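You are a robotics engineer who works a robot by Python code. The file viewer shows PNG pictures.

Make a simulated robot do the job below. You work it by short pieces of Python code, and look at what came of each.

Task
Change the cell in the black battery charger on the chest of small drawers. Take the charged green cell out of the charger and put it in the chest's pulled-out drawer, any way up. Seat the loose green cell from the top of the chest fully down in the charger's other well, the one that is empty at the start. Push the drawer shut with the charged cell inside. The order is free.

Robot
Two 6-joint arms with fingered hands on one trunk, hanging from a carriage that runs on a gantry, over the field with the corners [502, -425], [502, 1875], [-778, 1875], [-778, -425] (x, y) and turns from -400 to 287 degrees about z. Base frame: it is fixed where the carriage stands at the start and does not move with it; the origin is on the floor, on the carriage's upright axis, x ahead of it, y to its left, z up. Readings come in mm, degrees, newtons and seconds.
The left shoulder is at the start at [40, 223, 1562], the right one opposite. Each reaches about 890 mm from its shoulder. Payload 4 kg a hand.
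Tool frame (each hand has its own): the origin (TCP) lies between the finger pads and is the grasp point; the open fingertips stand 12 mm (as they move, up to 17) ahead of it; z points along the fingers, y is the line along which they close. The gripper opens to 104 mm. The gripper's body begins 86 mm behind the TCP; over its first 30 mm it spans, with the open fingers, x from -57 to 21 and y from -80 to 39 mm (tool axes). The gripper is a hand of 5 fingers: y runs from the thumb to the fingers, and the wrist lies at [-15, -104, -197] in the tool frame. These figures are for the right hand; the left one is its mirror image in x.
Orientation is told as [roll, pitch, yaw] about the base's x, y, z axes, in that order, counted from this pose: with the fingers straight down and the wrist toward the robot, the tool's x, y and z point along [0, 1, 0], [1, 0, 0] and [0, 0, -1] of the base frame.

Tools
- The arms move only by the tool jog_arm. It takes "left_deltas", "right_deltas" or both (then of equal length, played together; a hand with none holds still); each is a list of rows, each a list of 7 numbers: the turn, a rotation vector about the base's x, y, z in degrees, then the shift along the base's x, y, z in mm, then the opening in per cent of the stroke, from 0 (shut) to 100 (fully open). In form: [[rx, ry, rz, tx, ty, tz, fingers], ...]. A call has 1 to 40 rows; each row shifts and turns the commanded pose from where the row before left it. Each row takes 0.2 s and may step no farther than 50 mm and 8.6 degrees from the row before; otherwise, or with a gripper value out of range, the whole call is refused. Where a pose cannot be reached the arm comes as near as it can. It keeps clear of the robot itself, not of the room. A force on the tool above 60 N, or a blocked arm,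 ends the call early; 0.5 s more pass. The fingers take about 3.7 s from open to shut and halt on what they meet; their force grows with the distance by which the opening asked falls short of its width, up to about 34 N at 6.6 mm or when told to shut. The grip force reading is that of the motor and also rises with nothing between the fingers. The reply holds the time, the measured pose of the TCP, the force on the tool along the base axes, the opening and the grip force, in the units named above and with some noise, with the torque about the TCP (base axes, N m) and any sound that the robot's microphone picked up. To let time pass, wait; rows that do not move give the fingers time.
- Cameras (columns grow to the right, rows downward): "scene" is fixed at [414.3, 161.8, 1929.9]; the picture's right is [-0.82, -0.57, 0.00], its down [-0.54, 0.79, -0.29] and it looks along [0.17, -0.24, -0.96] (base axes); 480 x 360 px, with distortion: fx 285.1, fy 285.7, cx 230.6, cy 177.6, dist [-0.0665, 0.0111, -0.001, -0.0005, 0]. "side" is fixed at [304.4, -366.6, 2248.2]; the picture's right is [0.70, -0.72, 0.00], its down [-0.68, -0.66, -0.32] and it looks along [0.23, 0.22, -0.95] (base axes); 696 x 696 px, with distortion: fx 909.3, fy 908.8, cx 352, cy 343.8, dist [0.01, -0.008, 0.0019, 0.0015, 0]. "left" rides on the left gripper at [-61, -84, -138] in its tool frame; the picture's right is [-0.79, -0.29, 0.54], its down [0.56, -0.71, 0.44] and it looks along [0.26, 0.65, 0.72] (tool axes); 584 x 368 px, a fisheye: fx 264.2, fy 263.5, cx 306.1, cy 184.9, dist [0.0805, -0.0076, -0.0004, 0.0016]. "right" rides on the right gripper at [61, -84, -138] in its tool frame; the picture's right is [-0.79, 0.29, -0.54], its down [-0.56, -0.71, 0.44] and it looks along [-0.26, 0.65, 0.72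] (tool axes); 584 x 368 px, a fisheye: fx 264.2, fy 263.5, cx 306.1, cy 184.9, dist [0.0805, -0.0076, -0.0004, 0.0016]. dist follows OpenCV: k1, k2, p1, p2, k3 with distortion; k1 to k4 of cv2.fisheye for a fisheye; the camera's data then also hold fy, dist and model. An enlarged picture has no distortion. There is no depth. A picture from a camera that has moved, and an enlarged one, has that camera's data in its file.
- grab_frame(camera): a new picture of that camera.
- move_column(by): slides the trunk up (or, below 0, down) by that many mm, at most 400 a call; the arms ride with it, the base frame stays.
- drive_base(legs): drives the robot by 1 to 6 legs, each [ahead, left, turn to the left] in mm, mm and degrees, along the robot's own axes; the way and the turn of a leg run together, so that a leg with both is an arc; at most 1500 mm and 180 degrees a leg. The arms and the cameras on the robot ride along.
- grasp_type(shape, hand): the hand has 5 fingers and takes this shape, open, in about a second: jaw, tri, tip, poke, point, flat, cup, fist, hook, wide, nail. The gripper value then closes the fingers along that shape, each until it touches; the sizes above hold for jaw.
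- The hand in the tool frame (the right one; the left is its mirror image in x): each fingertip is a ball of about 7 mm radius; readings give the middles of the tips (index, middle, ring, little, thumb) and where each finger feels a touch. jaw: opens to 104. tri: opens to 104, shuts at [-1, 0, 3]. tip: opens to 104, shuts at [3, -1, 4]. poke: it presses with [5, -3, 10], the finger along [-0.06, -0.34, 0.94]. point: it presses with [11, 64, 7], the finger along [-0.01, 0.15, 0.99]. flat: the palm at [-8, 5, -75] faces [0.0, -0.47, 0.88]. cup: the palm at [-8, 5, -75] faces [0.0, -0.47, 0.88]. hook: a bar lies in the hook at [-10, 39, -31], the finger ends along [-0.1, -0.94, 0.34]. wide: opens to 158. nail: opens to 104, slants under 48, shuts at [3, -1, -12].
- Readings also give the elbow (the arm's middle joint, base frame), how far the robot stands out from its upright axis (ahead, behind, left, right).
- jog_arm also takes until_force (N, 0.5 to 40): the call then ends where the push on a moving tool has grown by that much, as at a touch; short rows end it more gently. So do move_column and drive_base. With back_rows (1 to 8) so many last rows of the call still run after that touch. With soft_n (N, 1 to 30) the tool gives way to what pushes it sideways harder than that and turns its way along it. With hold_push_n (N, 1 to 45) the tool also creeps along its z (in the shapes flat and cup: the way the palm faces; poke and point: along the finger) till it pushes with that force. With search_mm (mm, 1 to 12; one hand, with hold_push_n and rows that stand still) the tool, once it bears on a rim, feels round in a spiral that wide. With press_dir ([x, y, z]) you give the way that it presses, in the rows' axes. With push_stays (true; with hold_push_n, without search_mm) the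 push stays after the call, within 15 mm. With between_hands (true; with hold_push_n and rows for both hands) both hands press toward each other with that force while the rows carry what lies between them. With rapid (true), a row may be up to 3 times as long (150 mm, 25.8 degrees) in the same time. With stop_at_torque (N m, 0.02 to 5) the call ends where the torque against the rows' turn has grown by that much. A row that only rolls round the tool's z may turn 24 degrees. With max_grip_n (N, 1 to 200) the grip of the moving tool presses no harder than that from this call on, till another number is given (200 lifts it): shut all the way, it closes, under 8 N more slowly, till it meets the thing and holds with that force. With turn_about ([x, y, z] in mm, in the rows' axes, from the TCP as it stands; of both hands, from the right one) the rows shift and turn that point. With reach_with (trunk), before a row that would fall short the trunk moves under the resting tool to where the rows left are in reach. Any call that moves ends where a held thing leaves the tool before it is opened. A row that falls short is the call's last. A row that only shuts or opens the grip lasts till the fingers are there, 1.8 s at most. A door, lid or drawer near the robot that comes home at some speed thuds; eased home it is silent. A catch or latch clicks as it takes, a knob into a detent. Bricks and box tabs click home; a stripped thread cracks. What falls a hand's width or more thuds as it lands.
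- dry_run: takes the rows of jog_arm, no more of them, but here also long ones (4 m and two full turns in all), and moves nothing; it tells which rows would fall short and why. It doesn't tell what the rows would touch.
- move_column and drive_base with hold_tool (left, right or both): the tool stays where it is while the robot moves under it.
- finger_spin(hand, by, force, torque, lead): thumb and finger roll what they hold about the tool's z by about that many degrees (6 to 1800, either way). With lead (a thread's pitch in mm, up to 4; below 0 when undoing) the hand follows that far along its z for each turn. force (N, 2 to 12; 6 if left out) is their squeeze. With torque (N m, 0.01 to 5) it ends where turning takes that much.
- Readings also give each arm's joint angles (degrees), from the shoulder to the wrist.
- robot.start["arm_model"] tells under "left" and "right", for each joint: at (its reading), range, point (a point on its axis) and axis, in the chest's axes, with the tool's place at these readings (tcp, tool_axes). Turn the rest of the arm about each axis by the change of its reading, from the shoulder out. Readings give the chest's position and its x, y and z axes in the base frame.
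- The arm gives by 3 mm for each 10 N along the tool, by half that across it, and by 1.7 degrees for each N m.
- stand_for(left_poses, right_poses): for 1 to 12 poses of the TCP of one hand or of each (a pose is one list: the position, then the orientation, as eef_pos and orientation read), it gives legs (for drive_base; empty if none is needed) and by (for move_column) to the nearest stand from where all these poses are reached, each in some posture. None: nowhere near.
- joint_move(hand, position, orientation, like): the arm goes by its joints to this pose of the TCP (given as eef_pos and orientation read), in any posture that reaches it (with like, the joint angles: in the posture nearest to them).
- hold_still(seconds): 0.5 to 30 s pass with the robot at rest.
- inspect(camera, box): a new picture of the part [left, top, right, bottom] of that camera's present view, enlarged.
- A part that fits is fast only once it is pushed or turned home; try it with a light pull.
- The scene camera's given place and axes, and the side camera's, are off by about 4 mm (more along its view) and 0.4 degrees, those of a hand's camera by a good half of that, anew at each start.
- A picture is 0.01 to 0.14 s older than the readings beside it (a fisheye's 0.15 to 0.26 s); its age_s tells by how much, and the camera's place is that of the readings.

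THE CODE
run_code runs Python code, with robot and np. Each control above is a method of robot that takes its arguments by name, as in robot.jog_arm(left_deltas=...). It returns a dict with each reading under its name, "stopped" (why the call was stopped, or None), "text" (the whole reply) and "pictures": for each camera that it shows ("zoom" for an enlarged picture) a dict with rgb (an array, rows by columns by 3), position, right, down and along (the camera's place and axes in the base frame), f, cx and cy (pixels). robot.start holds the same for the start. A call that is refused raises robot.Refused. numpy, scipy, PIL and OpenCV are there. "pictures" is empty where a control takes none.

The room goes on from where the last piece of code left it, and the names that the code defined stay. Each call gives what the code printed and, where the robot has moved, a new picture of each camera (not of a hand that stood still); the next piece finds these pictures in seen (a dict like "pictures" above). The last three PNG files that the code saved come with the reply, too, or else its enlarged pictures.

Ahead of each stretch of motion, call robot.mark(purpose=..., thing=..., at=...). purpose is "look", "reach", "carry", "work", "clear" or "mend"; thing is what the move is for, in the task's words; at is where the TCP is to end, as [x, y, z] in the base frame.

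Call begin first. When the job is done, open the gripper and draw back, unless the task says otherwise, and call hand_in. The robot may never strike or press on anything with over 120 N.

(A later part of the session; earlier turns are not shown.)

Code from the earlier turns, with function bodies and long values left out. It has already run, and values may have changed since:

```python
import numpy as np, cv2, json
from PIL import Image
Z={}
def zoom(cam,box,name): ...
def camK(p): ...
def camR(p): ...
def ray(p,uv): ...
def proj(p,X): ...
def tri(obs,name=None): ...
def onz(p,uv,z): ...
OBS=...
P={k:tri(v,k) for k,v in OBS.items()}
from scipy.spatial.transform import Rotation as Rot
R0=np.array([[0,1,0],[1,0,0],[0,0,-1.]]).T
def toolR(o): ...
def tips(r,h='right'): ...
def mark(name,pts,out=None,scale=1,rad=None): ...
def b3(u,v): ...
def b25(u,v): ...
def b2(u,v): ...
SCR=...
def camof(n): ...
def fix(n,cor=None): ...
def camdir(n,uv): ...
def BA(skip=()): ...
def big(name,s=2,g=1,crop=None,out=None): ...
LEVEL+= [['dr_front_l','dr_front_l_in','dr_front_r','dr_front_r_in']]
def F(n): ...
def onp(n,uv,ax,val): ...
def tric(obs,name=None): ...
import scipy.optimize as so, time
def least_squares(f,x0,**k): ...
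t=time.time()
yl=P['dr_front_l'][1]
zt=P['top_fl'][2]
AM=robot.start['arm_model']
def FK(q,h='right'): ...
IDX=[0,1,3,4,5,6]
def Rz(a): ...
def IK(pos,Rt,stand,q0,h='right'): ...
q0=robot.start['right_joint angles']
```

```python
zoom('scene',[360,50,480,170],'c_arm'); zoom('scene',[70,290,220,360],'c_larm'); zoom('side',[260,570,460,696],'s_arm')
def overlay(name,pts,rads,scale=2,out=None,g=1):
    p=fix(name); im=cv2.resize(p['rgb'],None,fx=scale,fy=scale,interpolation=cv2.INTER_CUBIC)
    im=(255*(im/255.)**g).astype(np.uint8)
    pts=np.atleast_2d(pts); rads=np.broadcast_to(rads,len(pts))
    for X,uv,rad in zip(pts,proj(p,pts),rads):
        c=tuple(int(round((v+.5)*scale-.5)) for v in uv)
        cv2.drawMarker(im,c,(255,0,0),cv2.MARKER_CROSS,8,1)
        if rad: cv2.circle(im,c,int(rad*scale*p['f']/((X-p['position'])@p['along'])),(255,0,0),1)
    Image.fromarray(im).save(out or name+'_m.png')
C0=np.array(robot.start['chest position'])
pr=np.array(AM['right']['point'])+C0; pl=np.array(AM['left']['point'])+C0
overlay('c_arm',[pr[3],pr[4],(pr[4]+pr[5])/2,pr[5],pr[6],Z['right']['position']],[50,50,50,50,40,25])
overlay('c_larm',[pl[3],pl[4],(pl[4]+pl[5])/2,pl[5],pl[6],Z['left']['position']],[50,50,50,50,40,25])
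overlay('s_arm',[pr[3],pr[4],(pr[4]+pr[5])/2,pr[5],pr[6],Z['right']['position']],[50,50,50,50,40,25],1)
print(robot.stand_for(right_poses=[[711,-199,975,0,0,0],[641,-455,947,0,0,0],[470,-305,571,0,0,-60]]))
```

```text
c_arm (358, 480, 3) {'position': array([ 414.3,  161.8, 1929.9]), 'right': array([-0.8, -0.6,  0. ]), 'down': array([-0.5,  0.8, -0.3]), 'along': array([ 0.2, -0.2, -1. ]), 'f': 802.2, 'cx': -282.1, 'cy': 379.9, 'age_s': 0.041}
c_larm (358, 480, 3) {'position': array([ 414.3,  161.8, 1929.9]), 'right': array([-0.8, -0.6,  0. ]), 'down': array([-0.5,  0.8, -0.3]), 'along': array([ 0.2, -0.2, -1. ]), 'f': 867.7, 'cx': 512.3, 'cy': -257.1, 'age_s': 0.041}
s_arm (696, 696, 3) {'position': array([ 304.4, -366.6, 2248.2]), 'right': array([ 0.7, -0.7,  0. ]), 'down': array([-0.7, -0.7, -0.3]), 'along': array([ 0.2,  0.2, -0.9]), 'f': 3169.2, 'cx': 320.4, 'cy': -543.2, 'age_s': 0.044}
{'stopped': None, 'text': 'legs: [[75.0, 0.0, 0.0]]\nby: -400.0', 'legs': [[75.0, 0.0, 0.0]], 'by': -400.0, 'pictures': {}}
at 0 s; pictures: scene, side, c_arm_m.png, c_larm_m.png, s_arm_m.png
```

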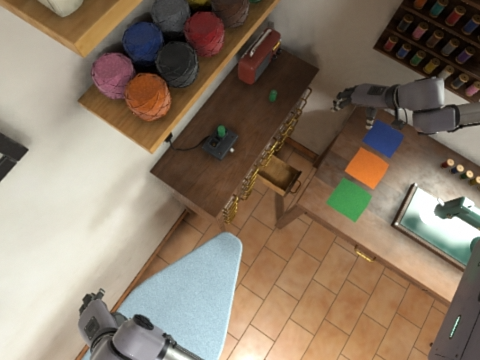

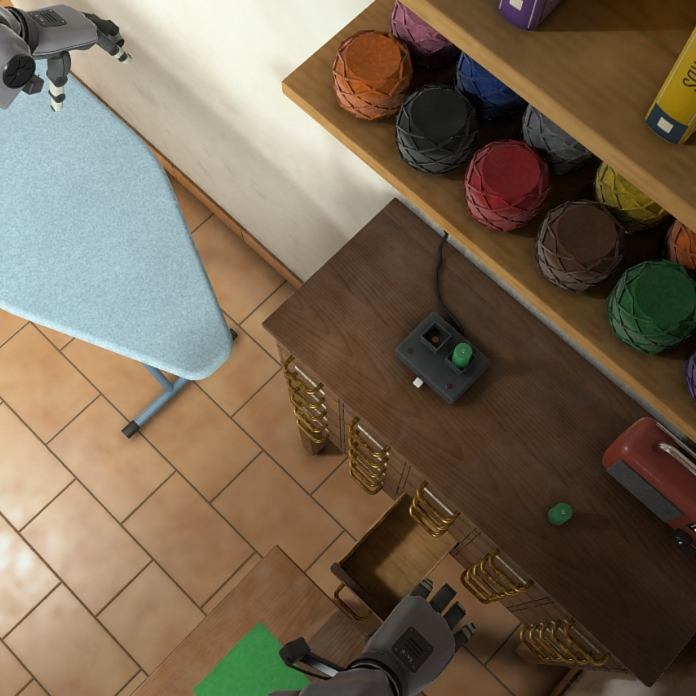

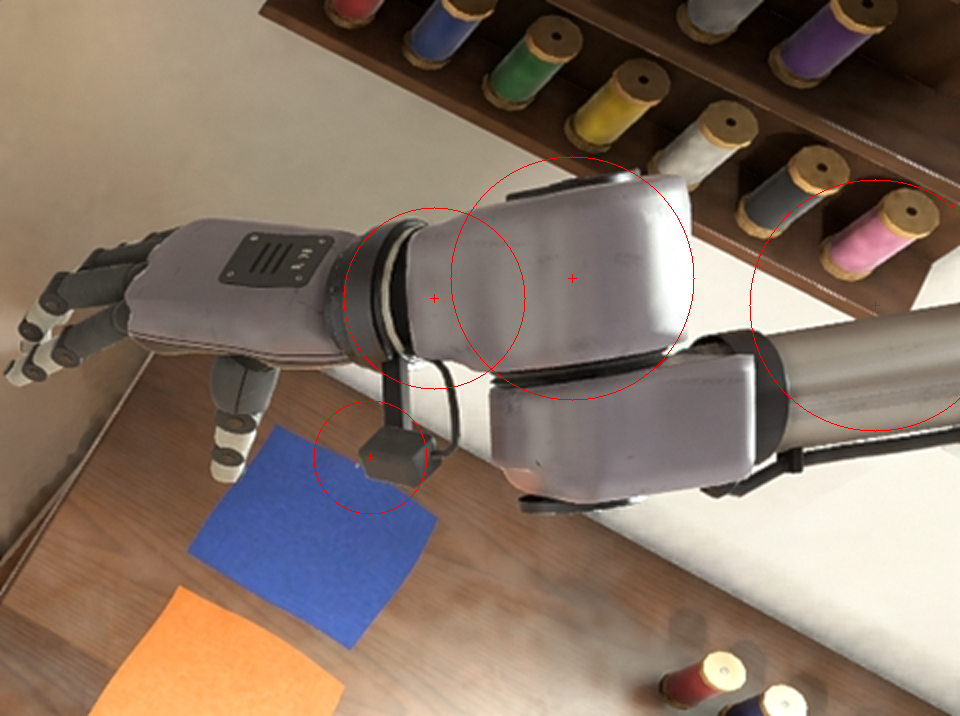

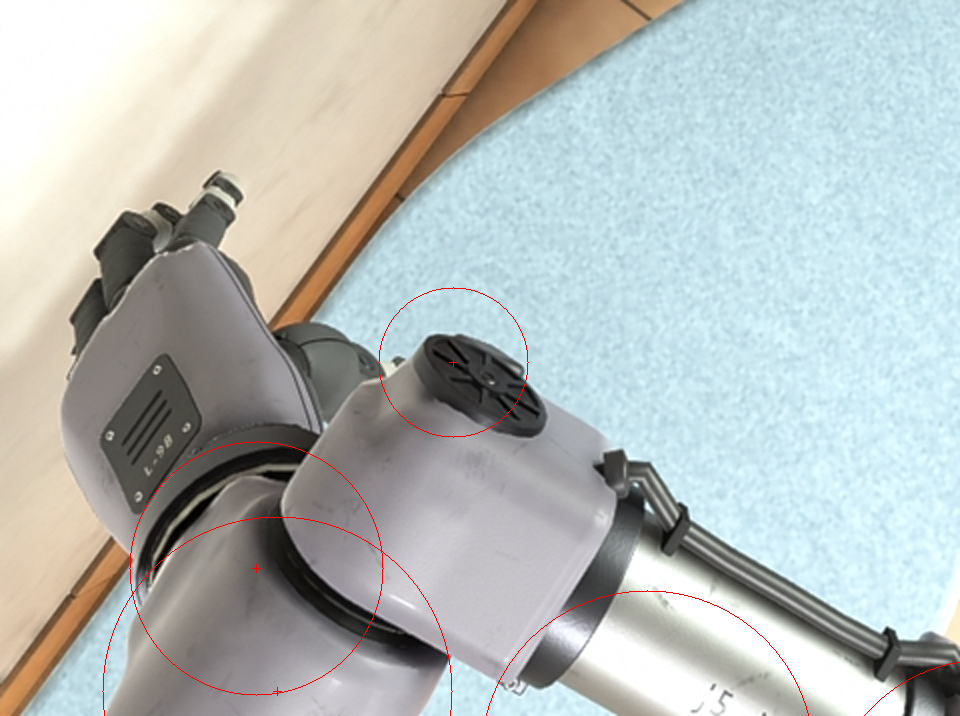

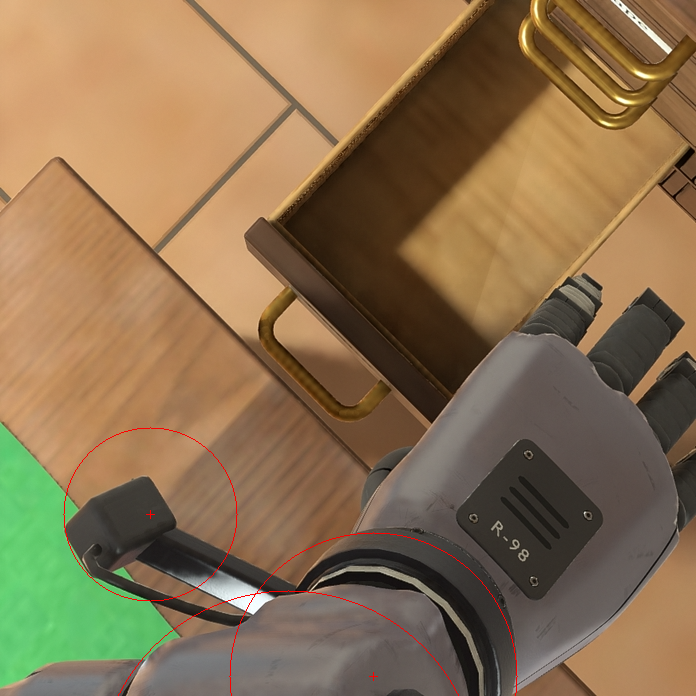

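```python
print('teal',onp('left',b2(556,704),2,880),'board edge',[onp('left',b2(*uv),2,875) for uv in [(305,732),(800,517),(1165,437)]])
zoom('left',[100,290,340,368],'l_b')
BOX={'table':([-900,-760,680],[332,-175,808]),'leg':([262,-245,0],[325,-183,700]),
 'chest':([552,-703,430],[860,68,909]),'handles':([527,-680,440],[560,45,845]),
 'shelf':([658,-760,1380],[900,85,1750]),'wall':([872,-900,0],[1000,2000,2500]),'wall2':([-900,-900,0],[900,-770,2500]),
 'iron':([400,68,835],[540,300,882]),'iron2':([330,160,835],[620,400,882]),'iron3':([260,300,835],[680,1300,885]),
 'radio':([720,-690,909],[840,-450,1085]),'sew':([-420,-530,800],[-70,-340,1120]),'rack':([-200,-770,1100],[415,-670,1700])}
BN=list(BOX);BL=np.array([BOX[k][0] for k in BN],float);BH=np.array([BOX[k][1] for k in BN],float)
def rodr(a,t):
    K=np.array([[0,-a[2],a[1]],[a[2],0,-a[0]],[-a[1],a[0],0]]);return np.eye(3)+np.sin(t)*K+(1-np.cos(t))*K@K
MP={h:(np.array(AM[h]['point']),np.array([np.array(a)/(np.linalg.norm(a) or 1) for a in AM[h]['axis']]),np.array(AM[h]['at'])) for h in AM}
def FK2(q,st,h='right'):
    Pp,A,at=MP[h];R=rodr([0,0,1],np.radians(st[2]));t=np.array([st[0],st[1],st[3]],float);pts=[];ax=[]
    for i in range(7):
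        pts.append(R@Pp[i]+t);ax.append(R@A[i])
        if i==2: continue
        Ri=rodr(A[i],np.radians(q[i]-at[i]));t=t+R@(Pp[i]-Ri@Pp[i]);R=R@Ri
    return R@np.array(AM[h]['tcp'])+t,R@np.array(AM[h]['tool_axes']).T,np.array(pts),np.array(ax)
HS=np.array([[-15,-52,-118,40],[-15,-25,-95,38],[0,5,-78,24],[-35,5,-78,24],[5,-38,-65,22],[64,-91,-146,24],[45,-100,-165,18]])
SN=['ua1','ua2','elbow','fa0','fa1','fa2','fa3','w2','w1','w0','h0','h1','h2','h3','thumb','cam','cable']
def spheres(q,st,h='right'):
    p,R,pts,ax=FK2(q,st,h)
    d=ax[4];W2=pts[4]+d*((pts[5]-pts[4])@d)
    L=lambda a,b,t:a+(b-a)*t
    c=[L(pts[1],pts[3],.3),L(pts[1],pts[3],.65),pts[3],pts[4],L(pts[4],W2,.25),L(pts[4],W2,.5),L(pts[4],W2,.77),W2,pts[5],pts[6]]
    r=[55,55,62,50,40,40,48,50,54,42]
    hs=HS[:,:3]*([-1,1,1] if h=='left' else 1)
    return p,R,np.r_[np.array(c),hs@R.T+p],np.r_[r,HS[:,3]]
def dists(c,r):
    d=np.maximum(BL[None]-c[:,None],c[:,None]-BH[None])
    return np.linalg.norm(np.maximum(d,0),axis=2)+np.minimum(d.max(2),0)-r[:,None]
def clear(q,st,h='right'):
    _,_,c,r=spheres(q,st,h);D=dists(c,r);i,j=np.unravel_index(D.argmin(),D.shape);return round(D.min()),SN[i],BN[j]
RG=np.array(AM['right']['range'])
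def IKf(pos,Rt,st,q0,h='right'):
    q=np.array(q0,float)
    for it in range(40):
        p,R,pts,ax=FK2(q,st,h);e=np.r_[pos-p,200*cv2.Rodrigues(Rt@R.T)[0].ravel()]
        if np.linalg.norm(e)<.2:break
        J=np.r_[np.cross(ax[IDX],p-pts[IDX]).T,200*ax[IDX].T]
        dq=np.degrees(np.linalg.solve(J.T@J+25*np.eye(6),J.T@e));dq*=min(1,20/np.abs(dq).max())
        q[IDX]+=dq;q=np.clip(q,RG[:,0],RG[:,1])
    return q,np.linalg.norm(e)
def marg(q): return np.minimum(q-RG[:,0],RG[:,1]-q)[IDX].min()
qL=robot.start['left_joint angles']
res=[]
t=time.time()
for hd in (-30,-15,0,15,30):
  for sx in (200,260,320,380):
    for sy in (-280,-220,-160,-100):
      for z in (1270,1310,1350,1390):
        b=np.array([sx,sy,0])-Rz(hd)@[40,-223,0];st=(b[0],b[1],hd,z)
        best=None
        for yaw in (-15,-30,-45,-60,-75,-90):
          for x in (455,485):
            q,e=IKf(np.array([x,-305,571.]),toolR((0,0,yaw)),st,[-10,5,0,55,-40,-35,70])
            if e>1 or marg(q)<8 or abs(q[5])<15 or q[3]<25: continue
            c=clear(q,st)
            if best is None or c[0]>best[0][0]: best=(c,yaw,x,q)
        if best: res.append((best[0][0],np.round(st),best,clear(qL,st,'left')))
print(time.time()-t)
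res.sort(key=lambda a:-a[0])
for a in res[:30]: print(a[1:])
print('left ok')
for a in [a for a in res if a[3][0]>50][:20]: print(a[1:])
```

```text
ay([ 653.8, 1165.3,  875. ]), array([642.1, 416.1, 875. ]), array([533.9, 151.7, 875. ])]
l_b (584, 584, 3) {'position': array([ 509.3,  365. , 1295.5]), 'right': array([-0.3, -0.8, -0.5]), 'down': array([-0.7,  0.6, -0.4]), 'along': array([ 0.6,  0.3, -0.7]), 'f': 467.0, 'cx': 514.9, 'cy': -35.1, 'age_s': 0.225}
13.715315341949463
(array([ 337.,  113.,  -30., 1270.]), ((10, 'cam', 'handles'), -75, 455, array([-17.7,  -3.2,   0. ,  72.6, -50. , -36.9,  79.7])), (-101, 'w2', 'wall'))
(array([ 397.,  113.,  -30., 1270.]), ((9, 'fa3', 'table'), -75, 455, array([-25.1,   0.8,   0. ,  76.9, -48.4, -34. ,  82.4])), (-90, 'fa2', 'wall'))
(array([ 277.,  113.,  -30., 1270.]), ((8, 'fa2', 'table'), -60, 485, array([ -7.7,  -5.9,   0. ,  64.9, -46.2, -31.1,  62.3])), (-101, 'w1', 'wall'))
(array([ 457.,  113.,  -30., 1270.]), ((8, 'cam', 'handles'), -60, 485, array([-30.3,   5.8,   0. ,  79. , -42.1, -22.5,  70. ])), (-102, 'fa1', 'wall'))
(array([ 397.,   53.,  -30., 1270.]), ((5, 'fa2', 'table'), -60, 485, array([-27.6,  -5. ,   0. ,  78.2, -52.7, -25.3,  70. ])), (-90, 'fa2', 'wall'))
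(array([ 337.,   53.,  -30., 1270.]), ((4, 'fa2', 'table'), -60, 485, array([-20.2,  -8.8,   0. ,  73.7, -53.7, -28.4,  67.3])), (-101, 'w2', 'wall'))
(array([ 277.,   53.,  -30., 1270.]), ((2, 'fa3', 'table'), -75, 455, array([-14.2, -12.3,   0. ,  67.4, -62.7, -38.9,  85.2])), (-101, 'w1', 'wall'))
(array([ 457.,  113.,  -30., 1390.]), ((1, 'w1', 'table'), -30, 485, array([ -8.3,   7.6,   0. ,  30.3, -19.6,  16.2,  24.4])), (-102, 'fa1', 'wall'))
(array([ 337.,  113.,  -30., 1310.]), ((0, 'fa2', 'table'), -60, 485, array([-11.5,  -1.1,   0. ,  57.7, -55.9, -22.2,  77.8])), (-101, 'w2', 'wall'))
(array([ 457.,   53.,  -30., 1270.]), ((0, 'fa3', 'table'), -60, 485, array([-34.5,  -0.2,   0. ,  80.1, -55.9, -21.4,  78.6])), (-102, 'fa1', 'wall'))
(array([ 397.,  113.,  -30., 1310.]), ((-1, 'fa3', 'table'), -60, 485, array([-18.8,   2.5,   0. ,  62.6, -55.6, -19.4,  80.8])), (-90, 'fa2', 'wall'))
(array([ 277.,  113.,  -30., 1310.]), ((-4, 'fa3', 'table'), -75, 455, array([ -5.3,  -4.7,   0. ,  51.4, -62.5, -33.2,  93.8])), (-101, 'w1', 'wall'))
(array([ 337.,   -7.,  -30., 1270.]), ((-4, 'fa2', 'table'), -60, 485, array([-24.4, -14.4,   0. ,  73.3, -67.6, -26.9,  76.6])), (-101, 'w2', 'wall'))
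(array([ 397.,   -7.,  -30., 1270.]), ((-5, 'fa2', 'table'), -60, 485, array([-31.7, -10.7,   0. ,  77.6, -68. , -23.6,  80.6])), (-90, 'fa2', 'wall'))
(array([ 277.,   53.,  -30., 1350.]), ((-6, 'w1', 'table'), -15, 485, array([ -2.7,  -3.3,   0. ,  54.3,  22.2, -17. , -35.5])), (-101, 'w1', 'wall'))
(array([ 277.,  113.,  -30., 1350.]), ((-6, 'w1', 'table'), -15, 485, array([  3.3,   2.5,   0. ,  48.8,  35.7, -19.2, -44.9])), (-101, 'w1', 'wall'))
(array([ 337.,  -67.,  -30., 1310.]), ((-6, 'w1', 'table'), -15, 485, array([-24.4, -14.2,   0. ,  77.6,   5.7, -18.4, -29.8])), (-101, 'w2', 'wall'))
(array([ 337.,   -7.,  -30., 1310.]), ((-6, 'w1', 'table'), -15, 485, array([-20.7,  -7.3,   0. ,  77.7,  13. , -22.3, -30.3])), (-101, 'w2', 'wall'))
(array([ 337.,   53.,  -30., 1310.]), ((-6, 'w1', 'table'), -15, 485, array([-16.5,  -0.4,   0. ,  75.9,  21.1, -24.9, -31.7])), (-101, 'w2', 'wall'))
(array([ 337.,   53.,  -30., 1350.]), ((-6, 'w1', 'table'), -15, 485, array([-11. ,   0. ,   0. ,  63. ,  29.8, -18.3, -40.6])), (-101, 'w2', 'wall'))
(array([ 337.,  113.,  -30., 1350.]), ((-6, 'w1', 'table'), -15, 485, array([ -5.4,   6.1,   0. ,  58.1,  41.4, -20.6, -47.5])), (-101, 'w2', 'wall'))
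(array([ 397.,  -67.,  -30., 1270.]), ((-6, 'w1', 'table'), -15, 485, array([-35.9, -12.4,   0. ,  93.7,  12.4, -23.7, -35.3])), (-90, 'fa2', 'wall'))
(array([ 397.,   -7.,  -30., 1310.]), ((-6, 'w1', 'table'), -15, 485, array([-27.7,  -3.3,   0. ,  82.7,  21.5, -20.8, -35.3])), (-90, 'fa2', 'wall'))
(array([ 397.,   53.,  -30., 1310.]), ((-6, 'w1', 'table'), -15, 485, array([-23.6,   3.8,   0. ,  80.7,  28.8, -23.1, -35.5])), (-90, 'fa2', 'wall'))
(array([ 397.,  113.,  -30., 1350.]), ((-6, 'w1', 'table'), -15, 485, array([-12.8,  10.2,   0. ,  63.9,  50.2, -20.4, -52.5])), (-90, 'fa2', 'wall'))
(array([ 457.,  -67.,  -30., 1270.]), ((-6, 'w1', 'table'), -15, 485, array([-42.4,  -7.5,   0. ,  96.6,  21.6, -20.5, -39.8])), (-102, 'fa1', 'wall'))
(array([ 457.,   -7.,  -30., 1270.]), ((-6, 'w1', 'table'), -15, 485, array([-38.9,   0.9,   0. ,  95.8,  24.5, -22.6, -34.1])), (-102, 'fa1', 'wall'))
(array([ 457.,   -7.,  -30., 1310.]), ((-6, 'w1', 'table'), -15, 485, array([-34.1,   1.3,   0. ,  85.8,  31.8, -18.1, -41.4])), (-102, 'fa1', 'wall'))
(array([ 457.,   53.,  -30., 1310.]), ((-6, 'w1', 'table'), -15, 485, array([-30.1,   8.5,   0. ,  83.6,  38.5, -20. , -40.9])), (-102, 'fa1', 'wall'))
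(array([ 457.,  113.,  -30., 1310.]), ((-6, 'w1', 'table'), -15, 485, array([-25.5,  15.4,   0. ,  79.5,  48. , -21.7, -43.9])), (-102, 'fa1', 'wall'))
left ok
(array([ 160.,  123.,    0., 1310.]), ((-16, 'cam', 'handles'), -90, 455, array([ -3.9,   5.7,   0. ,  50.8, -39.7, -54.5, 116.1])), (70, 'thumb', 'iron3'))
(array([ 160.,  123.,    0., 1350.]), ((-16, 'cam', 'handles'), -90, 455, array([  4.1,   5.6,   0. ,  29.8, -47.8, -44.7, 127.7])), (91, 'h2', 'wall'))
(array([ 104.,  105.,   15., 1350.]), ((-16, 'cam', 'handles'), -90, 455, array([  0.8,  10.4,   0. ,  31.8, -35.1, -48.2, 131.3])), (104, 'thumb', 'iron3'))
(array([ 224.,  -75.,   15., 1390.]), ((-16, 'cam', 'handles'), -90, 455, array([ -5.3,  -7.4,   0. ,  27.5, -59. , -52.5, 154.9])), (144, 'thumb', 'iron3'))
(array([ 224.,  -15.,   15., 1390.]), ((-16, 'cam', 'handles'), -90, 455, array([ -8.2,  -2.4,   0. ,  31.4, -54.1, -49.3, 150.6])), (144, 'thumb', 'iron3'))
(array([ 224.,   45.,   15., 1390.]), ((-16, 'cam', 'handles'), -90, 455, array([ -9.4,   2.8,   0. ,  31.3, -49.8, -45. , 148.3])), (144, 'thumb', 'iron3'))
(array([ 224.,  105.,   15., 1350.]), ((-16, 'cam', 'handles'), -90, 455, array([-18.9,   8.4,   0. ,  50.7, -36.7, -49.8, 135.6])), (104, 'thumb', 'iron3'))
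(array([ 224.,  105.,   15., 1390.]), ((-16, 'cam', 'handles'), -90, 455, array([ -8.7,   8.1,   0. ,  26.7, -47.1, -39. , 148.1])), (144, 'thumb', 'iron3'))
(array([ 284.,  -75.,   15., 1350.]), ((-16, 'cam', 'handles'), -90, 455, array([-21.9, -10.5,   0. ,  52.7, -58.1, -57.8, 146.3])), (98, 'h2', 'wall'))
(array([ 284.,  -75.,   15., 1390.]), ((-16, 'cam', 'handles'), -90, 455, array([-13.3,  -8.8,   0. ,  33. , -62.6, -51.9, 158. ])), (98, 'h2', 'wall'))
(array([ 284.,  -15.,   15., 1350.]), ((-16, 'cam', 'handles'), -90, 455, array([-24.2,  -4.8,   0. ,  55.5, -51.9, -55.1, 143.2])), (98, 'h2', 'wall'))
(array([ 284.,  -15.,   15., 1390.]), ((-16, 'cam', 'handles'), -90, 455, array([-16. ,  -3.6,   0. ,  36.4, -57.6, -48.5, 154.3])), (98, 'h2', 'wall'))
(array([ 284.,   45.,   15., 1350.]), ((-16, 'cam', 'handles'), -90, 455, array([-25.6,   1.2,   0. ,  55.9, -45.8, -51.8, 141.4])), (98, 'h2', 'wall'))
(array([ 284.,   45.,   15., 1390.]), ((-16, 'cam', 'handles'), -90, 455, array([-17.2,   1.7,   0. ,  36.3, -53.1, -44.2, 152.4])), (98, 'h2', 'wall'))
(array([ 284.,  105.,   15., 1350.]), ((-16, 'cam', 'handles'), -90, 455, array([-26.3,   7.2,   0. ,  53.9, -40.3, -47.6, 140.5])), (98, 'h2', 'wall'))
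(array([ 284.,  105.,   15., 1390.]), ((-16, 'cam', 'handles'), -90, 455, array([-16.9,   7. ,   0. ,  32.5, -50. , -38.6, 152.4])), (98, 'h2', 'wall'))
(array([ 114.,   73.,   30., 1350.]), ((-16, 'fa2', 'table'), -90, 455, array([-14.7,  12.4,   0. ,  46.3, -23.8, -54. , 139. ])), (104, 'thumb', 'iron3'))
(array([ 174., -107.,   30., 1390.]), ((-16, 'cam', 'handles'), -90, 455, array([ -4.7,  -5. ,   0. ,  29.4, -45.4, -56.1, 157. ])), (144, 'thumb', 'iron3'))
(array([ 174.,  -47.,   30., 1390.]), ((-16, 'cam', 'handles'), -90, 455, array([ -9. ,  -0.4,   0. ,  33.4, -41.2, -53.1, 153.7])), (144, 'thumb', 'iron3'))
(array([ 174.,   13.,   30., 1350.]), ((-16, 'cam', 'handles'), -90, 455, array([-20.7,   4.6,   0. ,  54.7, -31.8, -58.9, 143.6])), (104, 'thumb', 'iron3'))
at 0 s; pictures: l_b.png
```

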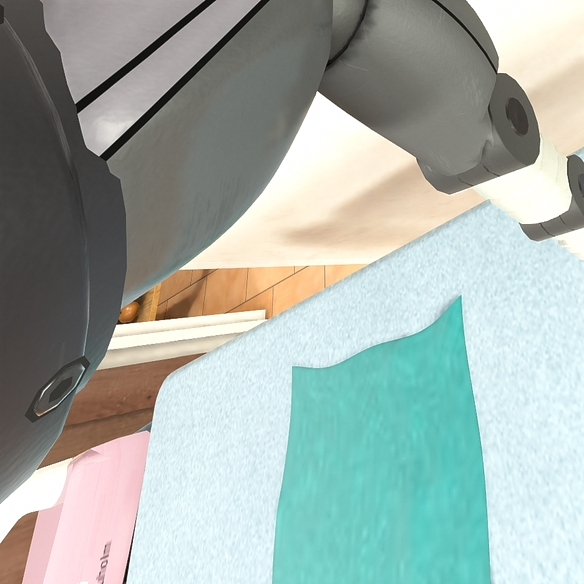

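```python
p0=np.array(robot.start['right_eef_pos']);Rr=toolR(robot.start['right_orientation'])
for nm,o in {'iDIP':{'c_rh':b2(185,357),'r_f':(183,255)},'iPIP':{'c_rh':b2(245,327),'r_f':(280,188)},
  'tIP':{'c_rh':b2(573,532),'r_t':(291,186)},'tMP':{'c_rh':b2(588,461),'right':b25(772,667)},'knuckle':{'c_rh':b2(375,280),'right':b25(918,305)}}.items():
    print(nm,Rr.T@(tric(o)-p0))
for uv in [(220,223),(177,277)]: print('mid',Rr.T@(onp('c_rh',b2(*uv),1,p0[1]-1)-p0))
for i in range(4): print('screw',Rr.T@(tric({n:SCR[n][i] for n in ['s_rh','c_rh']})-p0))
zoom('scene',[265,180,345,240],'c_tab');big('c_tab',2,.7)
zoom('side',[190,500,330,640],'s_tab');zoom('right',[40,210,160,330],'r_tab')
```

```text
iDIP [ 17.6  52.8 -12.9]
iPIP [ 18.3  44.7 -36.9]
tIP [ 10.  -53.  -19.4]
tMP [ 14.5 -42.2 -52.1]
knuckle [ 20.3  26.  -78.4]
mid [ -1.   64.5 -43.5]
mid [ -1.   66.2 -16.5]
screw [  -6.5    3.3 -115.7]
screw [ -30.5    2.8 -115.4]
screw [ -30.7  -22.  -133. ]
screw [  -6.2  -21.3 -134.2]
c_tab (358, 480, 3) {'position': array([ 414.3,  161.8, 1929.9]), 'right': array([-0.8, -0.6,  0. ]), 'down': array([-0.5,  0.8, -0.3]), 'along': array([ 0.2, -0.2, -1. ]), 'f': 1675.0, 'cx': -202.2, 'cy': -13.9, 'age_s': 0.041}
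s_tab (696, 696, 3) {'position': array([ 304.4, -366.6, 2248.2]), 'right': array([ 0.7, -0.7,  0. ]), 'down': array([-0.7, -0.7, -0.3]), 'along': array([ 0.2,  0.2, -0.9]), 'f': 4523.0, 'cx': 805.4, 'cy': -775.4, 'age_s': 0.044}
r_tab (584, 584, 3) {'position': array([ 269.1, -332.5, 1296. ]), 'right': array([ 0.3, -0.8,  0.5]), 'down': array([-0.7, -0.6, -0.4]), 'along': array([ 0.6, -0.3, -0.7]), 'f': 605.7, 'cx': 948.3, 'cy': 1.2, 'age_s': 0.241}
at 0 s; pictures: c_tab_big.png, s_tab.png, r_tab.png
```

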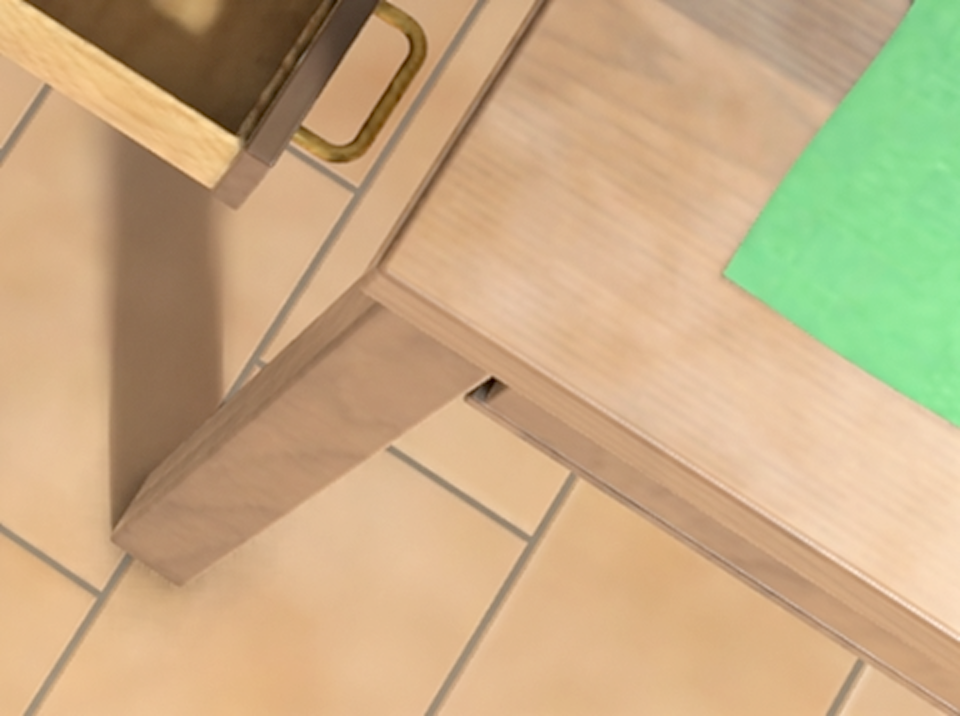

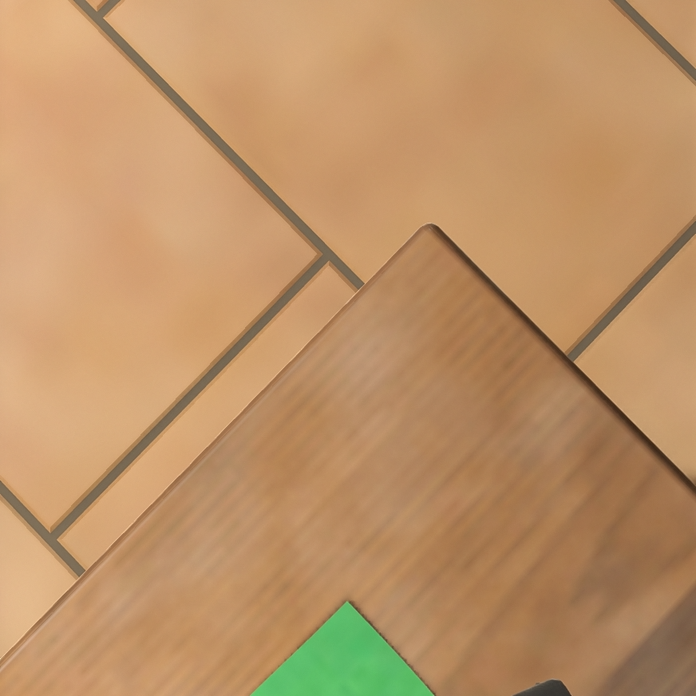

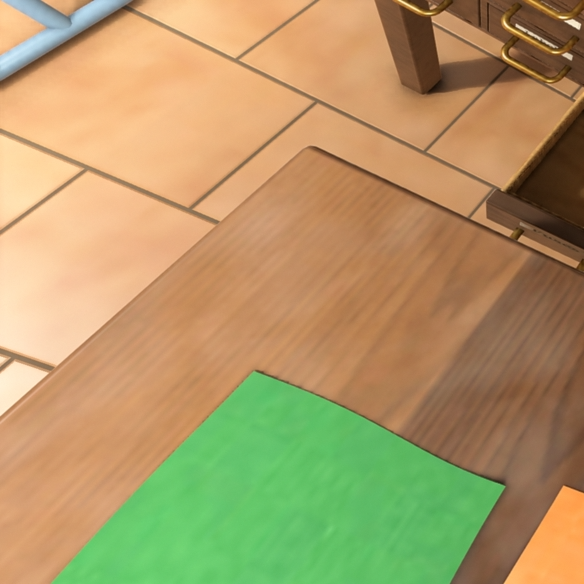

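```python
tric({'s_tab':(430,222),'r_tab':(311,145),'c_tab':b2(378,270)},'table corner')
tric({'s_tab':(348,600),'r_tab':(254,370),'c_tab':b2(724,272)},'green')
print('leg foot',onp('c_tab',b2(112,540),2,0),onp('c_tab',b2(180,586),2,0),'top',onp('c_tab',b2(383,305),2,740),'under',onp('c_tab',b2(362,288),1,-176))
BOX={'table':([-900,-760,770],[332,-175,803]),'apron':([-900,-760,680],[322,-185,780]),'leg':([262,-250,0],[324,-183,780]),
 'top':([553,-703,885],[860,68,909]),'chest':([561,-690,415],[860,58,890]),
 'shelf':([658,-760,1380],[900,85,1750]),'wall':([872,-900,0],[1000,2000,2500]),'wall2':([-900,-900,0],[900,-770,2500]),
 'iron':([400,68,835],[540,300,880]),'iron2':([330,160,835],[620,400,880]),'iron3':([260,300,835],[680,1300,883]),
 'radio':([720,-690,909],[840,-450,1085]),'sew':([-420,-530,800],[-70,-340,1120]),'rack':([-200,-770,1100],[415,-670,1700])}
for i,yc in enumerate([-20,-167,-314,-461,-608]):
    for j,zc in enumerate([837,742,647,552]):
        if (i,j)!=(2,3): BOX['h%d%d'%(i,j)]=([527,yc-39,zc-7],[562,yc+39,zc+7])
BN=list(BOX);BL=np.array([BOX[k][0] for k in BN],float);BH=np.array([BOX[k][1] for k in BN],float)
HS=np.array([[-15,-58,-135,36],[-15,-28,-105,33],[3,-5,-95,22],[-35,-5,-95,22],[8,18,-78,16],[-12,22,-76,16],[-42,16,-80,17],[3,-40,-72,20],[64,-91,-146,21],[50,-100,-165,12]])
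SN=['ua1','ua2','elbow','fa0','fa1','fa2','fa3','fa4','w2','w12','w1','w0','h0','h1','h2','h3','k1','k2','k3','thumb','cam','cable']+['rim']*16
def spheres(q,st,h='right'):
    p,R,pts,ax=FK2(q,st,h)
    d=ax[4];W2=pts[4]+d*((pts[5]-pts[4])@d);a=W2-pts[5];a/=np.linalg.norm(a)
    L=lambda a,b,t:a+(b-a)*t
    c=[L(pts[1],pts[3],.3),L(pts[1],pts[3],.65),pts[3],pts[4],L(pts[4],W2,.2),L(pts[4],W2,.4),L(pts[4],W2,.6),L(pts[4],W2,.82),W2,L(W2,pts[5],.5),pts[5],pts[6]]
    r=[55,55,62,50,38,34,34,42,40,40,44,38]
    e2=np.cross(a,d);an=np.arange(8)*np.pi/4;ring=30*(np.outer(np.cos(an),d)+np.outer(np.sin(an),e2))
    hs=HS[:,:3]*([-1,1,1] if h=='left' else 1)
    return p,R,np.r_[np.array(c),hs@R.T+p,ring+pts[5]-33*a,ring+pts[5]+88*a],np.r_[r,HS[:,3],np.ones(16)*9]
def boxd(c,r,lo,hi):
    d=np.maximum(np.array(lo)-c,c-np.array(hi));return np.linalg.norm(np.maximum(d,0),axis=1)+np.minimum(d.max(1),0)-r
def drawer_d(c,r,s):
    return np.c_[boxd(c,r,[373+s,-382,524],[388+s,-246,605]),boxd(c,r,[388+s,-254,524],[562+s,-247,603]),boxd(c,r,[388+s,-381,524],[562+s,-374,603]),boxd(c,r,[339+s,-353,546],[373+s,-275,558])]
FT=np.array([[8,25,3,8],[9,28,-14,10],[10,33,-36,11],[-10,25,4,8],[-10,38,-12,10],[-10,50,-35,11],[0,-26,2,8],[0,-33,-19,12],[0,-36,-48,14],[-30,30,-35,12],[-30,8,-22,10],[-48,25,-42,11],[-48,5,-32,10]],float)
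FP=np.array([[11,60,-16,10],[11,55,-28,10],[11,50,-40,11],[11,36,-57,12],[-10,30,-25,12],[-30,30,-27,12],[-48,25,-40,11],[-10,5,-25,12],[10,-5,-28,13],[10,-30,-45,14]],float)
TIPP=np.array([11,63,0.])
def full(x): q=np.zeros(7);q[IDX]=x;return q
def pose_terms(kind,q,st,h,want=35,show=False):
    m=np.array([-1,1,1] if h=='left' else [1,1,1]);p,R,c,r=spheres(q,st,h);res=[]
    if kind=='place':
        f=FT;s=0;res+=[(p[2]-571)*3,*(R[:2,2]*500),max(0,abs(p[0]-465)-40),max(0,abs(p[1]+314)-30)]
    elif kind[0]=='push':
        f=FP;s=kind[1];t=p+R@(TIPP*m);res+=[(t[0]-366-s)*3,(t[2]-582)*3,max(0,abs(t[1]+314)-35)*3]
    else:
        f=FT;s=0;res+=[*((p-kind[1])*3),*(R[:2,2]*500)]
    fc=(f[:,:3]*m)@R.T+p
    D=dists(c,r);Df=np.c_[dists(fc,f[:,3]),drawer_d(fc,f[:,3],s)];Dd=drawer_d(c,r,s)
    if show:
        i,j=np.unravel_index(D.argmin(),D.shape)
        print('   ',kind,p.round(),Rot.from_matrix(R@R0.T).as_euler('xyz',degrees=True).round(),q.round(),round(D.min()),SN[i],BN[j],'fing',round(Df.min()),round(Dd.min()))
    jm=np.minimum(q-RG[:,0],RG[:,1]-q)[IDX]
    return np.r_[res,np.maximum(0,want-D.min(1))*.5,np.maximum(0,12-Df.min(1))*.5,np.maximum(0,20-Dd.min(1))*.5,np.maximum(0,12-jm),max(0,28-q[3]),max(0,q[5]+22)]
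def solve(h,hd,tasks,init,idle=True,show=True):
    oh='left' if h=='right' else 'right';qi=robot.start[oh+'_joint angles']
    def f(x):
        st=(x[0]*5,x[1]*5,hd,x[2]*5);r=[pose_terms(k,full(x[3+6*i:9+6*i]),st,h) for i,k in enumerate(tasks)]
        r.append([max(0,-415-st[1]),max(0,st[0]-490)])
        for i in range(len(tasks)-1): r.append((x[3+6*i:9+6*i]-x[9+6*i:15+6*i])*.03)
        return np.concatenate(r)
    s=so.least_squares(f,init,max_nfev=40);x=s.x;st=(x[0]*5,x[1]*5,hd,x[2]*5)
    if show:
        print(h,np.round(st),'cost',round(s.cost),'idle',clear(qi,st,oh))
        for i,k in enumerate(tasks): pose_terms(k,full(x[3+6*i:9+6*i]),st,h,show=True)
    return x,st
t=time.time();SOL={}
for h,hds in [('right',(-60,-40,-20,0,20,45,70,90,110)),('left',(-110,-90,-70,-45,-20,0))]:
    sg=1 if h=='right' else -1
    for hd in hds:
        yaw=-70 if hd*sg<40 and h=='right' or (h=='left' and hd<-10) else 70
        sh=np.array([400,-150 if yaw<0 else -400,0]);b=sh-Rz(hd)@[40,-223*sg,0];st=(b[0],b[1],hd,1330)
        q,e=IKf(np.array([460,-314,571.]),toolR((0,0,yaw)),st,[-10,5,0,55,0,-35,-(yaw-hd)*sg],h)
        SOL[h,hd]=solve(h,hd,['place'],np.r_[b[0]/5,b[1]/5,266,q[IDX]])
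print(time.time()-t)
```

```text
table corner [ 330.8 -175.8  798.3] [0.2, 0.5, 0.6]
green [ 233.8 -239.5  805.4] [0.1, 0.0, 0.1]
leg foot [ 314.5 -195.2    0. ] [ 268.9 -195.     0. ] top [ 317.8 -183.3  740. ] under [ 329.3 -176.   768.5]
right [ 303.  223.  -60. 1265.] cost 26 idle (-100, 'w1', 'wall')
    place [ 455. -306.  571.] [ -0.  -0. -71.] [ 20. -12.   0.  28. -61. -21.  64.] 24 cam h11 fing 7 22
right [ 461.  162.  -40. 1285.] cost 22 idle (-101, 'fa0', 'wall')
    place [ 463. -305.  571.] [ -0.  -0. -66.] [-19.   6.   0.  71. -33. -22.  57.] 25 cam h11 fing 8 22
right [ 490.  217.  -20. 1347.] cost 163 idle (-94, 'fa1', 'wall')
    place [ 446. -318.  572.] [  0.   0. -99.] [-19.  16.   0.  44. -49. -29. 130.] 15 cable h11 fing -2 28
right [ 435.  224.    0. 1354.] cost 191 idle (-95, 'w1', 'wall')
    place [ 444. -319.  572.] [   0.    0. -104.] [-26.  17.   0.  40. -38. -32. 145.] 12 cam chest fing -2 29
right [ 385.   87.   20. 1370.] cost 254 idle (40, 'k1', 'wall')
    place [ 445. -320.  572.] [   0.    0. -105.] [-32.   4.   0.  46. -38. -44. 162.] 10 cam chest fing -2 30
right [ 288. -324.   45. 1343.] cost 11 idle (107, 'thumb', 'iron3')
    place [ 434. -321.  571.] [-0.  0. 92.] [-33.  -9.   0.  79.  46. -31. -91.] 31 cam apron fing 6 22
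right [ 302. -295.   70. 1272.] cost 17 idle (139, 'k1', 'iron3')
    place [ 424. -321.  571.] [-0. -0. 97.] [-55. -11.   0.  98.  51. -20. -84.] 30 cam apron fing 6 22
right [ 332. -415.   90. 1286.] cost 122 idle (55, 'ua2', 'sew')
    place [ 446. -319.  571.] [-0.  0. 70.] [ -45.  -13.    0.   72. -127.  -17.  131.] 12 cam apron fing 10 24
right [ 270. -416.  110. 1225.] cost 140 idle (-84, 'elbow', 'sew')
    place [ 445. -317.  571.] [-0.  0. 69.] [ -59.  -12.    0.   87. -104.  -24.  127.] 10 cam apron fing 9 25
left [ 250.  186. -110. 1311.] cost 44 idle (215, 'k1', 'table')
    place [ 437. -308.  571.] [  0.   0. -88.] [ -1.   5.   0.  49. -34. -16.  53.] 25 cam leg fing 6 23
left [ 337.  136.  -90. 1298.] cost 55 idle (83, 'k2', 'sew')
    place [ 440. -308.  571.] [  0.   0. -85.] [  6. -14.   0.  39. -68. -16.  64.] 23 cam leg fing 7 23
left [  22.   44.  -70. 1332.] cost 24 idle (-113, 'h3', 'sew')
    place [ 434. -307.  571.] [  0.  -0. -90.] [ 22.   5.   0.  28.  51. -22. -64.] 26 cam leg fing 6 23
left [ 269. -282.  -45. 1370.] cost 13 idle (-88, 'w12', 'rack')
    place [ 435. -307.  571.] [  0.   0. -93.] [-25.  -8.   0.  69.  49. -29. -94.] 30 cam leg fing 6 22
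left [ 138. -274.  -20. 1323.] cost 13 idle (-69, 'elbow', 'rack')
    place [ 435. -307.  571.] [  0.   0. -93.] [ -6. -11.   0.  66.  31. -53. -92.] 30 cam leg fing 6 22
left [ 432. -417.    0. 1338.] cost 413 idle (-114, 'ua2', 'wall2')
    place [ 451. -302.  572.] [  0.   0. 102.] [-29. -24.   0.  44. -82. -58. 165.] 6 cam chest fing -7 34
4.036854028701782
at 0 s; pictures: none, as the robot has not moved
```

```python
def solve2(hd,tasks,init,fixst=None,keep=230):
    h='right';qi=qL
    def f(x):
        st=fixst or (x[0]*5,x[1]*5,hd,x[2]*5);r=[pose_terms(k,full(x[3+6*i:9+6*i]),st,h) for i,k in enumerate(tasks)]
        r.append([max(0,-415-st[1]),max(0,keep-np.hypot(st[0]-304,st[1]+367))])
        for i in range(len(tasks)-1): r.append((x[3+6*i:9+6*i]-x[9+6*i:15+6*i])*.06)
        return np.concatenate(r)
    s=so.least_squares(f,init,max_nfev=40);x=s.x;st=fixst or (x[0]*5,x[1]*5,hd,x[2]*5)
    print(h,np.round(st),'cost',round(s.cost),'idle',clear(qi,st,'left'))
    for i,k in enumerate(tasks): pose_terms(k,full(x[3+6*i:9+6*i]),st,h,show=True)
    return x,st
tasks=['place',('push',-10),('push',90),('push',189)]
t=time.time()
for hd in (0,15,30,45):
    b=np.array([200,-470,0])-Rz(hd)@[40,-223,0];st=(b[0],b[1],hd,1320)
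    q,e=IKf(np.array([435,-320,571.]),toolR((0,0,90)),st,[-6,-8,0,60,30,-50,-90])
    SOL[hd]=solve2(hd,tasks,np.r_[b[0]/5,b[1]/5,264,np.tile(q[IDX],4)])
print(time.time()-t)
```

```text
right [ 130. -203.    0. 1329.] cost 723 idle (106, 'elbow', 'iron2')
    place [ 434. -323.  571.] [-0. -0. 88.] [   2.   -5.    0.   57.   37.  -63. -106.] 23 cam apron fing 6 21
    ('push', -10) [ 384. -366.  584.] [  9.   2. 106.] [   2.   -3.    0.   58.   28.  -80. -112.] 25 cam apron fing -6 37
    ('push', 90) [ 470. -407.  606.] [-12.  20.  93.] [  -4.   -5.    0.   73.   15.  -61. -106.] 28 cam table fing 1 50
    ('push', 189) [ 565. -384.  635.] [-55.  48. 100.] [  -7.  -12.    0.   67.    5.  -21. -147.] 9 k2 h22 fing -12 62
right [ 129. -218.   15. 1347.] cost 452 idle (112, 'thumb', 'iron3')
    place [ 434. -322.  571.] [-0. -0. 89.] [  -5.    2.    0.   61.   47.  -55. -102.] 26 cam apron fing 7 22
    ('push', -10) [ 413. -312.  603.] [-15.  17. 151.] [ -11.   -7.    0.   75.   17.  -71. -150.] 29 k1 apron fing 1 47
    ('push', 90) [ 496. -353.  625.] [-32.  37. 136.] [ -16.   -4.    0.   81.   19.  -47. -153.] 35 fa4 table fing 7 53
    ('push', 189) [ 571. -378.  637.] [-58.  50. 113.] [ -13.   -1.    0.   71.   29.  -19. -165.] 14 k2 h22 fing -11 64
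right [  38. -214.   30. 1340.] cost 512 idle (105, 'thumb', 'iron3')
    place [ 434. -321.  571.] [-0.  0. 90.] [ -4.  14.   0.  58.  63. -51. -98.] 27 cam apron fing 6 22
    ('push', -10) [ 399. -354.  597.] [  5.  14. 124.] [  -7.    9.    0.   70.   34.  -72. -105.] 33 cam table fing -3 45
    ('push', 90) [ 480. -400.  611.] [-19.  24. 105.] [-14.  13.   0.  77.  29. -46. -97.] 34 cam table fing 3 51
    ('push', 189) [ 574. -373.  638.] [-59.  52. 122.] [ -12.   13.    0.   69.   42.  -16. -165.] 15 k2 h22 fing -11 62
right [-130. -223.   45. 1301.] cost 514 idle (253, 'k1', 'iron3')
    place [ 435. -322.  571.] [-0. -0. 87.] [   9.   30.    0.   35.   85.  -51. -103.] 23 cam apron fing 7 22
    ('push', -10) [ 405. -331.  601.] [ -3.  16. 134.] [  -1.   26.    0.   64.   51.  -69. -111.] 33 k1 apron fing -1 47
    ('push', 90) [ 485. -394.  617.] [-17.  31. 111.] [ -6.  30.   0.  67.  40. -49. -92.] 33 fa4 table fing 4 51
    ('push', 189) [ 574. -372.  638.] [-59.  52. 123.] [  -4.   30.    0.   56.   64.  -16. -164.] 15 k2 h22 fing -11 62
12.451729536056519
at 0 s; pictures: none, as the robot has not moved
```

```python
CURL=[[-10,12,-28,12],[-30,8,-31,12],[-46,3,-42,11],[-10,21,-50,13],[-30,17,-53,12],[-46,11,-60,12],[-10,-15,-36,11],[-30,-17,-38,11],[-45,-15,-45,10]]
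FP=np.array([[11,60,-16,9.5],[11,55,-28,9],[11,49,-39,10.5],[11,36,-57,12]]+CURL+[[8,-8,-25,13],[12,-30,-45,15]],float)
FT=np.array([[8,25,3,8],[9,28,-14,10],[10,33,-36,11],[-10,25,4,8],[-10,38,-12,10],[-10,50,-35,11],[0,-26,2,8],[0,-33,-19,12],[0,-36,-48,14]]+[c for c in CURL if c[0]<-20],float)
HALL=np.r_[FP,HS,[[-15,-71,-153,38],[-15,-104,-197,52]]]
wt=np.r_[np.ones(4)*3,np.ones(len(FP)-4)*1.5,np.ones(len(HS)+2)]
RS=Rot.random(40000,random_state=1).as_matrix()
RS=RS[(RS@np.array([0,.6,.8]))[:,2]<-0.1]
def handclear(RS,tip,s,bar):
    c=(tip+np.einsum('nij,kj->nki',RS,HALL[:,:3]-TIPP)).reshape(-1,3);r=np.tile(HALL[:,3],len(RS))
    near=[i for i,k in enumerate(BN) if k in('table','apron','leg','top','chest') or k[:2] in('h1','h2','h3')]
    d=np.min([boxd(c,r,BL[i],BH[i]) for i in near],0).reshape(len(RS),-1)
    dd=drawer_d(c,r,s).reshape(len(RS),-1,4)
    if bar: dd[:,0,3]=99
    else: dd[:,0,0]+=8
    return (np.minimum(d,dd.min(2))*wt).min(1)
t=time.time()
for bar in (0,1):
    for s in (0,95,189):
        tip=np.array([332+s,-314,549.]) if bar else np.array([366+s,-314,584.])
        c=handclear(RS,tip,s,bar);W=tip+RS@(np.array([-15,-104,-197])-TIPP)
        for side in (1,-1):
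            ii=np.where((W[:,1]+314)*side>0)[0];ii=ii[np.argsort(-c[ii])]
            print('bar',bar,'s',s,'side',side,'n>15:',(c[ii]>15).sum())
            for i in ii[[0,3,10,20]]: print('    ',round(c[i]),Rot.from_matrix(RS[i]@R0.T).as_euler('xyz',degrees=True).round(),'wrist',W[i].round(),'toolx',RS[i][:,0])
print(time.time()-t)
```

```text
bar 0 s 0 side 1 n>15: 39
     23 [  0. -45. -14.] wrist [ 110. -277.  604.] toolx [0.2 1.  0. ]
     22 [  7.  38. 154.] wrist [ 400. -273.  838.] toolx [-0.5 -0.9  0.1]
     20 [   3.   29. -177.] wrist [ 415. -276.  836.] toolx [ 0. -1.  0.]
     18 [ 12.  39. 150.] wrist [ 407. -262.  835.] toolx [-0.6 -0.8  0.2]
bar 0 s 0 side -1 n>15: 63
     28 [ 51. -29. -36.] wrist [ 108. -336.  595.] toolx [0.1 0.7 0.7]
     26 [ 45. -35. -32.] wrist [ 108. -341.  587.] toolx [0.  0.8 0.6]
     24 [ 47. -29. -23.] wrist [ 116. -382.  604.] toolx [-0.1  0.8  0.6]
     21 [ -8.  31. 177.] wrist [ 408. -318.  840.] toolx [ 0.  -1.  -0.1]
bar 0 s 95 side 1 n>15: 151
     39 [-11.  49. 145.] wrist [ 420. -299.  840.] toolx [-0.4 -0.9 -0.1]
     36 [  2.  54. 164.] wrist [ 414. -266.  835.] toolx [-0.3 -1.   0. ]
     32 [   5.   45. -162.] wrist [ 429. -279.  839.] toolx [ 0.2 -1.   0.1]
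     30 [ 22.  59. 170.] wrist [ 415. -207.  816.] toolx [-0.5 -0.9  0.2]
bar 0 s 95 side -1 n>15: 202
     40 [-20.  44. 133.] wrist [ 420. -334.  839.] toolx [-0.5 -0.8 -0.2]
     39 [-26.  39. 133.] wrist [ 423. -366.  835.] toolx [-0.5 -0.8 -0.3]
     36 [-28.  51. 175.] wrist [ 416. -379.  831.] toolx [ 0.3 -0.9 -0.3]
     33 [-45.  39. 152.] wrist [ 433. -436.  811.] toolx [ 0.1 -0.8 -0.6]
bar 0 s 189 side 1 n>15: 6
     19 [ 43. -12. -87.] wrist [ 392. -133.  673.] toolx [0.7 0.2 0.7]
     17 [ 46. -14. -86.] wrist [ 383. -134.  659.] toolx [0.7 0.2 0.7]
     14 [112.  45. -86.] wrist [ 371. -137.  631.] toolx [-0.3 -0.7  0.7]
     13 [104.  37. -90.] wrist [ 370. -137.  625.] toolx [-0.2 -0.6  0.8]
bar 0 s 189 side -1 n>15: 44
     24 [ 47. -29. -23.] wrist [ 305. -382.  604.] toolx [-0.1  0.8  0.6]
     22 [121.  42. -21.] wrist [ 307. -388.  606.] toolx [ 0.4 -0.7  0.6]
     21 [ 59. -26. -19.] wrist [ 320. -424.  581.] toolx [-0.2  0.6  0.8]
     18 [ 83.   3. -26.] wrist [ 317. -418.  591.] toolx [0.1 0.1 1. ]
bar 1 s 0 side 1 n>15: 44
     37 [  5. -44. -15.] wrist [  75. -287.  573.] toolx [0.2 1.  0.1]
     34 [-54. -27.  34.] wrist [  76. -311.  593.] toolx [-0.   0.7 -0.7]
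     32 [  3. -39. -14.] wrist [  78. -285.  596.] toolx [0.2 1.  0. ]
     25 [ 12. -36. -24.] wrist [  81. -276.  603.] toolx [0.3 0.9 0.2]
bar 1 s 0 side -1 n>15: 444
     64 [ 36. -38. -11.] wrist [  90. -407.  557.] toolx [-0.2  0.9  0.5]
     61 [ -7. -46.  15.] wrist [  83. -383.  567.] toolx [-0.2  1.  -0.1]
     58 [ 67. -19. -26.] wrist [  91. -410.  545.] toolx [-0.1  0.5  0.9]
     53 [ 26. -38.  -5.] wrist [  90. -404.  575.] toolx [-0.2  0.9  0.3]
bar 1 s 95 side 1 n>15: 258
     31 [-54. -27.  34.] wrist [ 171. -311.  593.] toolx [-0.   0.7 -0.7]
     28 [-11.  24. -73.] wrist [ 417. -243.  799.] toolx [ 0.9  0.4 -0.2]
     27 [ -4.  37. -69.] wrist [ 412. -305.  808.] toolx [ 0.9  0.4 -0.1]
     26 [-14.  34. -49.] wrist [ 424. -279.  806.] toolx [ 0.6  0.7 -0.2]
bar 1 s 95 side -1 n>15: 518
     64 [ 36. -38. -11.] wrist [ 185. -407.  557.] toolx [-0.2  0.9  0.5]
     58 [ 52. -27. -18.] wrist [ 189. -416.  563.] toolx [-0.1  0.7  0.7]
     53 [ 56. -22. -18.] wrist [ 193. -425.  567.] toolx [-0.1  0.6  0.8]
     49 [ 22. -39.   6.] wrist [ 200. -436.  579.] toolx [-0.3  0.9  0.3]
bar 1 s 189 side 1 n>15: 261
     39 [ 21. -29. -77.] wrist [ 378. -110.  621.] toolx [0.9 0.4 0.3]
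     37 [ 10. -31. -70.] wrist [ 383. -107.  625.] toolx [0.9 0.4 0.1]
     34 [ 38. -33. -86.] wrist [ 365. -108.  573.] toolx [0.8 0.4 0.5]
     31 [  56.   11. -106.] wrist [ 391. -123.  667.] toolx [ 0.5 -0.3  0.8]
bar 1 s 189 side -1 n>15: 560
     59 [ 23. -43.   2.] wrist [ 286. -423.  562.] toolx [-0.3  0.9  0.3]
     56 [ 59. -26. -19.] wrist [ 286. -424.  546.] toolx [-0.2  0.6  0.8]
     49 [ 34. -35.   1.] wrist [ 302. -451.  577.] toolx [-0.3  0.8  0.5]
     45 [-36. -40.  58.] wrist [ 312. -466.  574.] toolx [-0.5  0.8 -0.4]
8.269826889038086
at 0 s; pictures: none, as the robot has not moved
```

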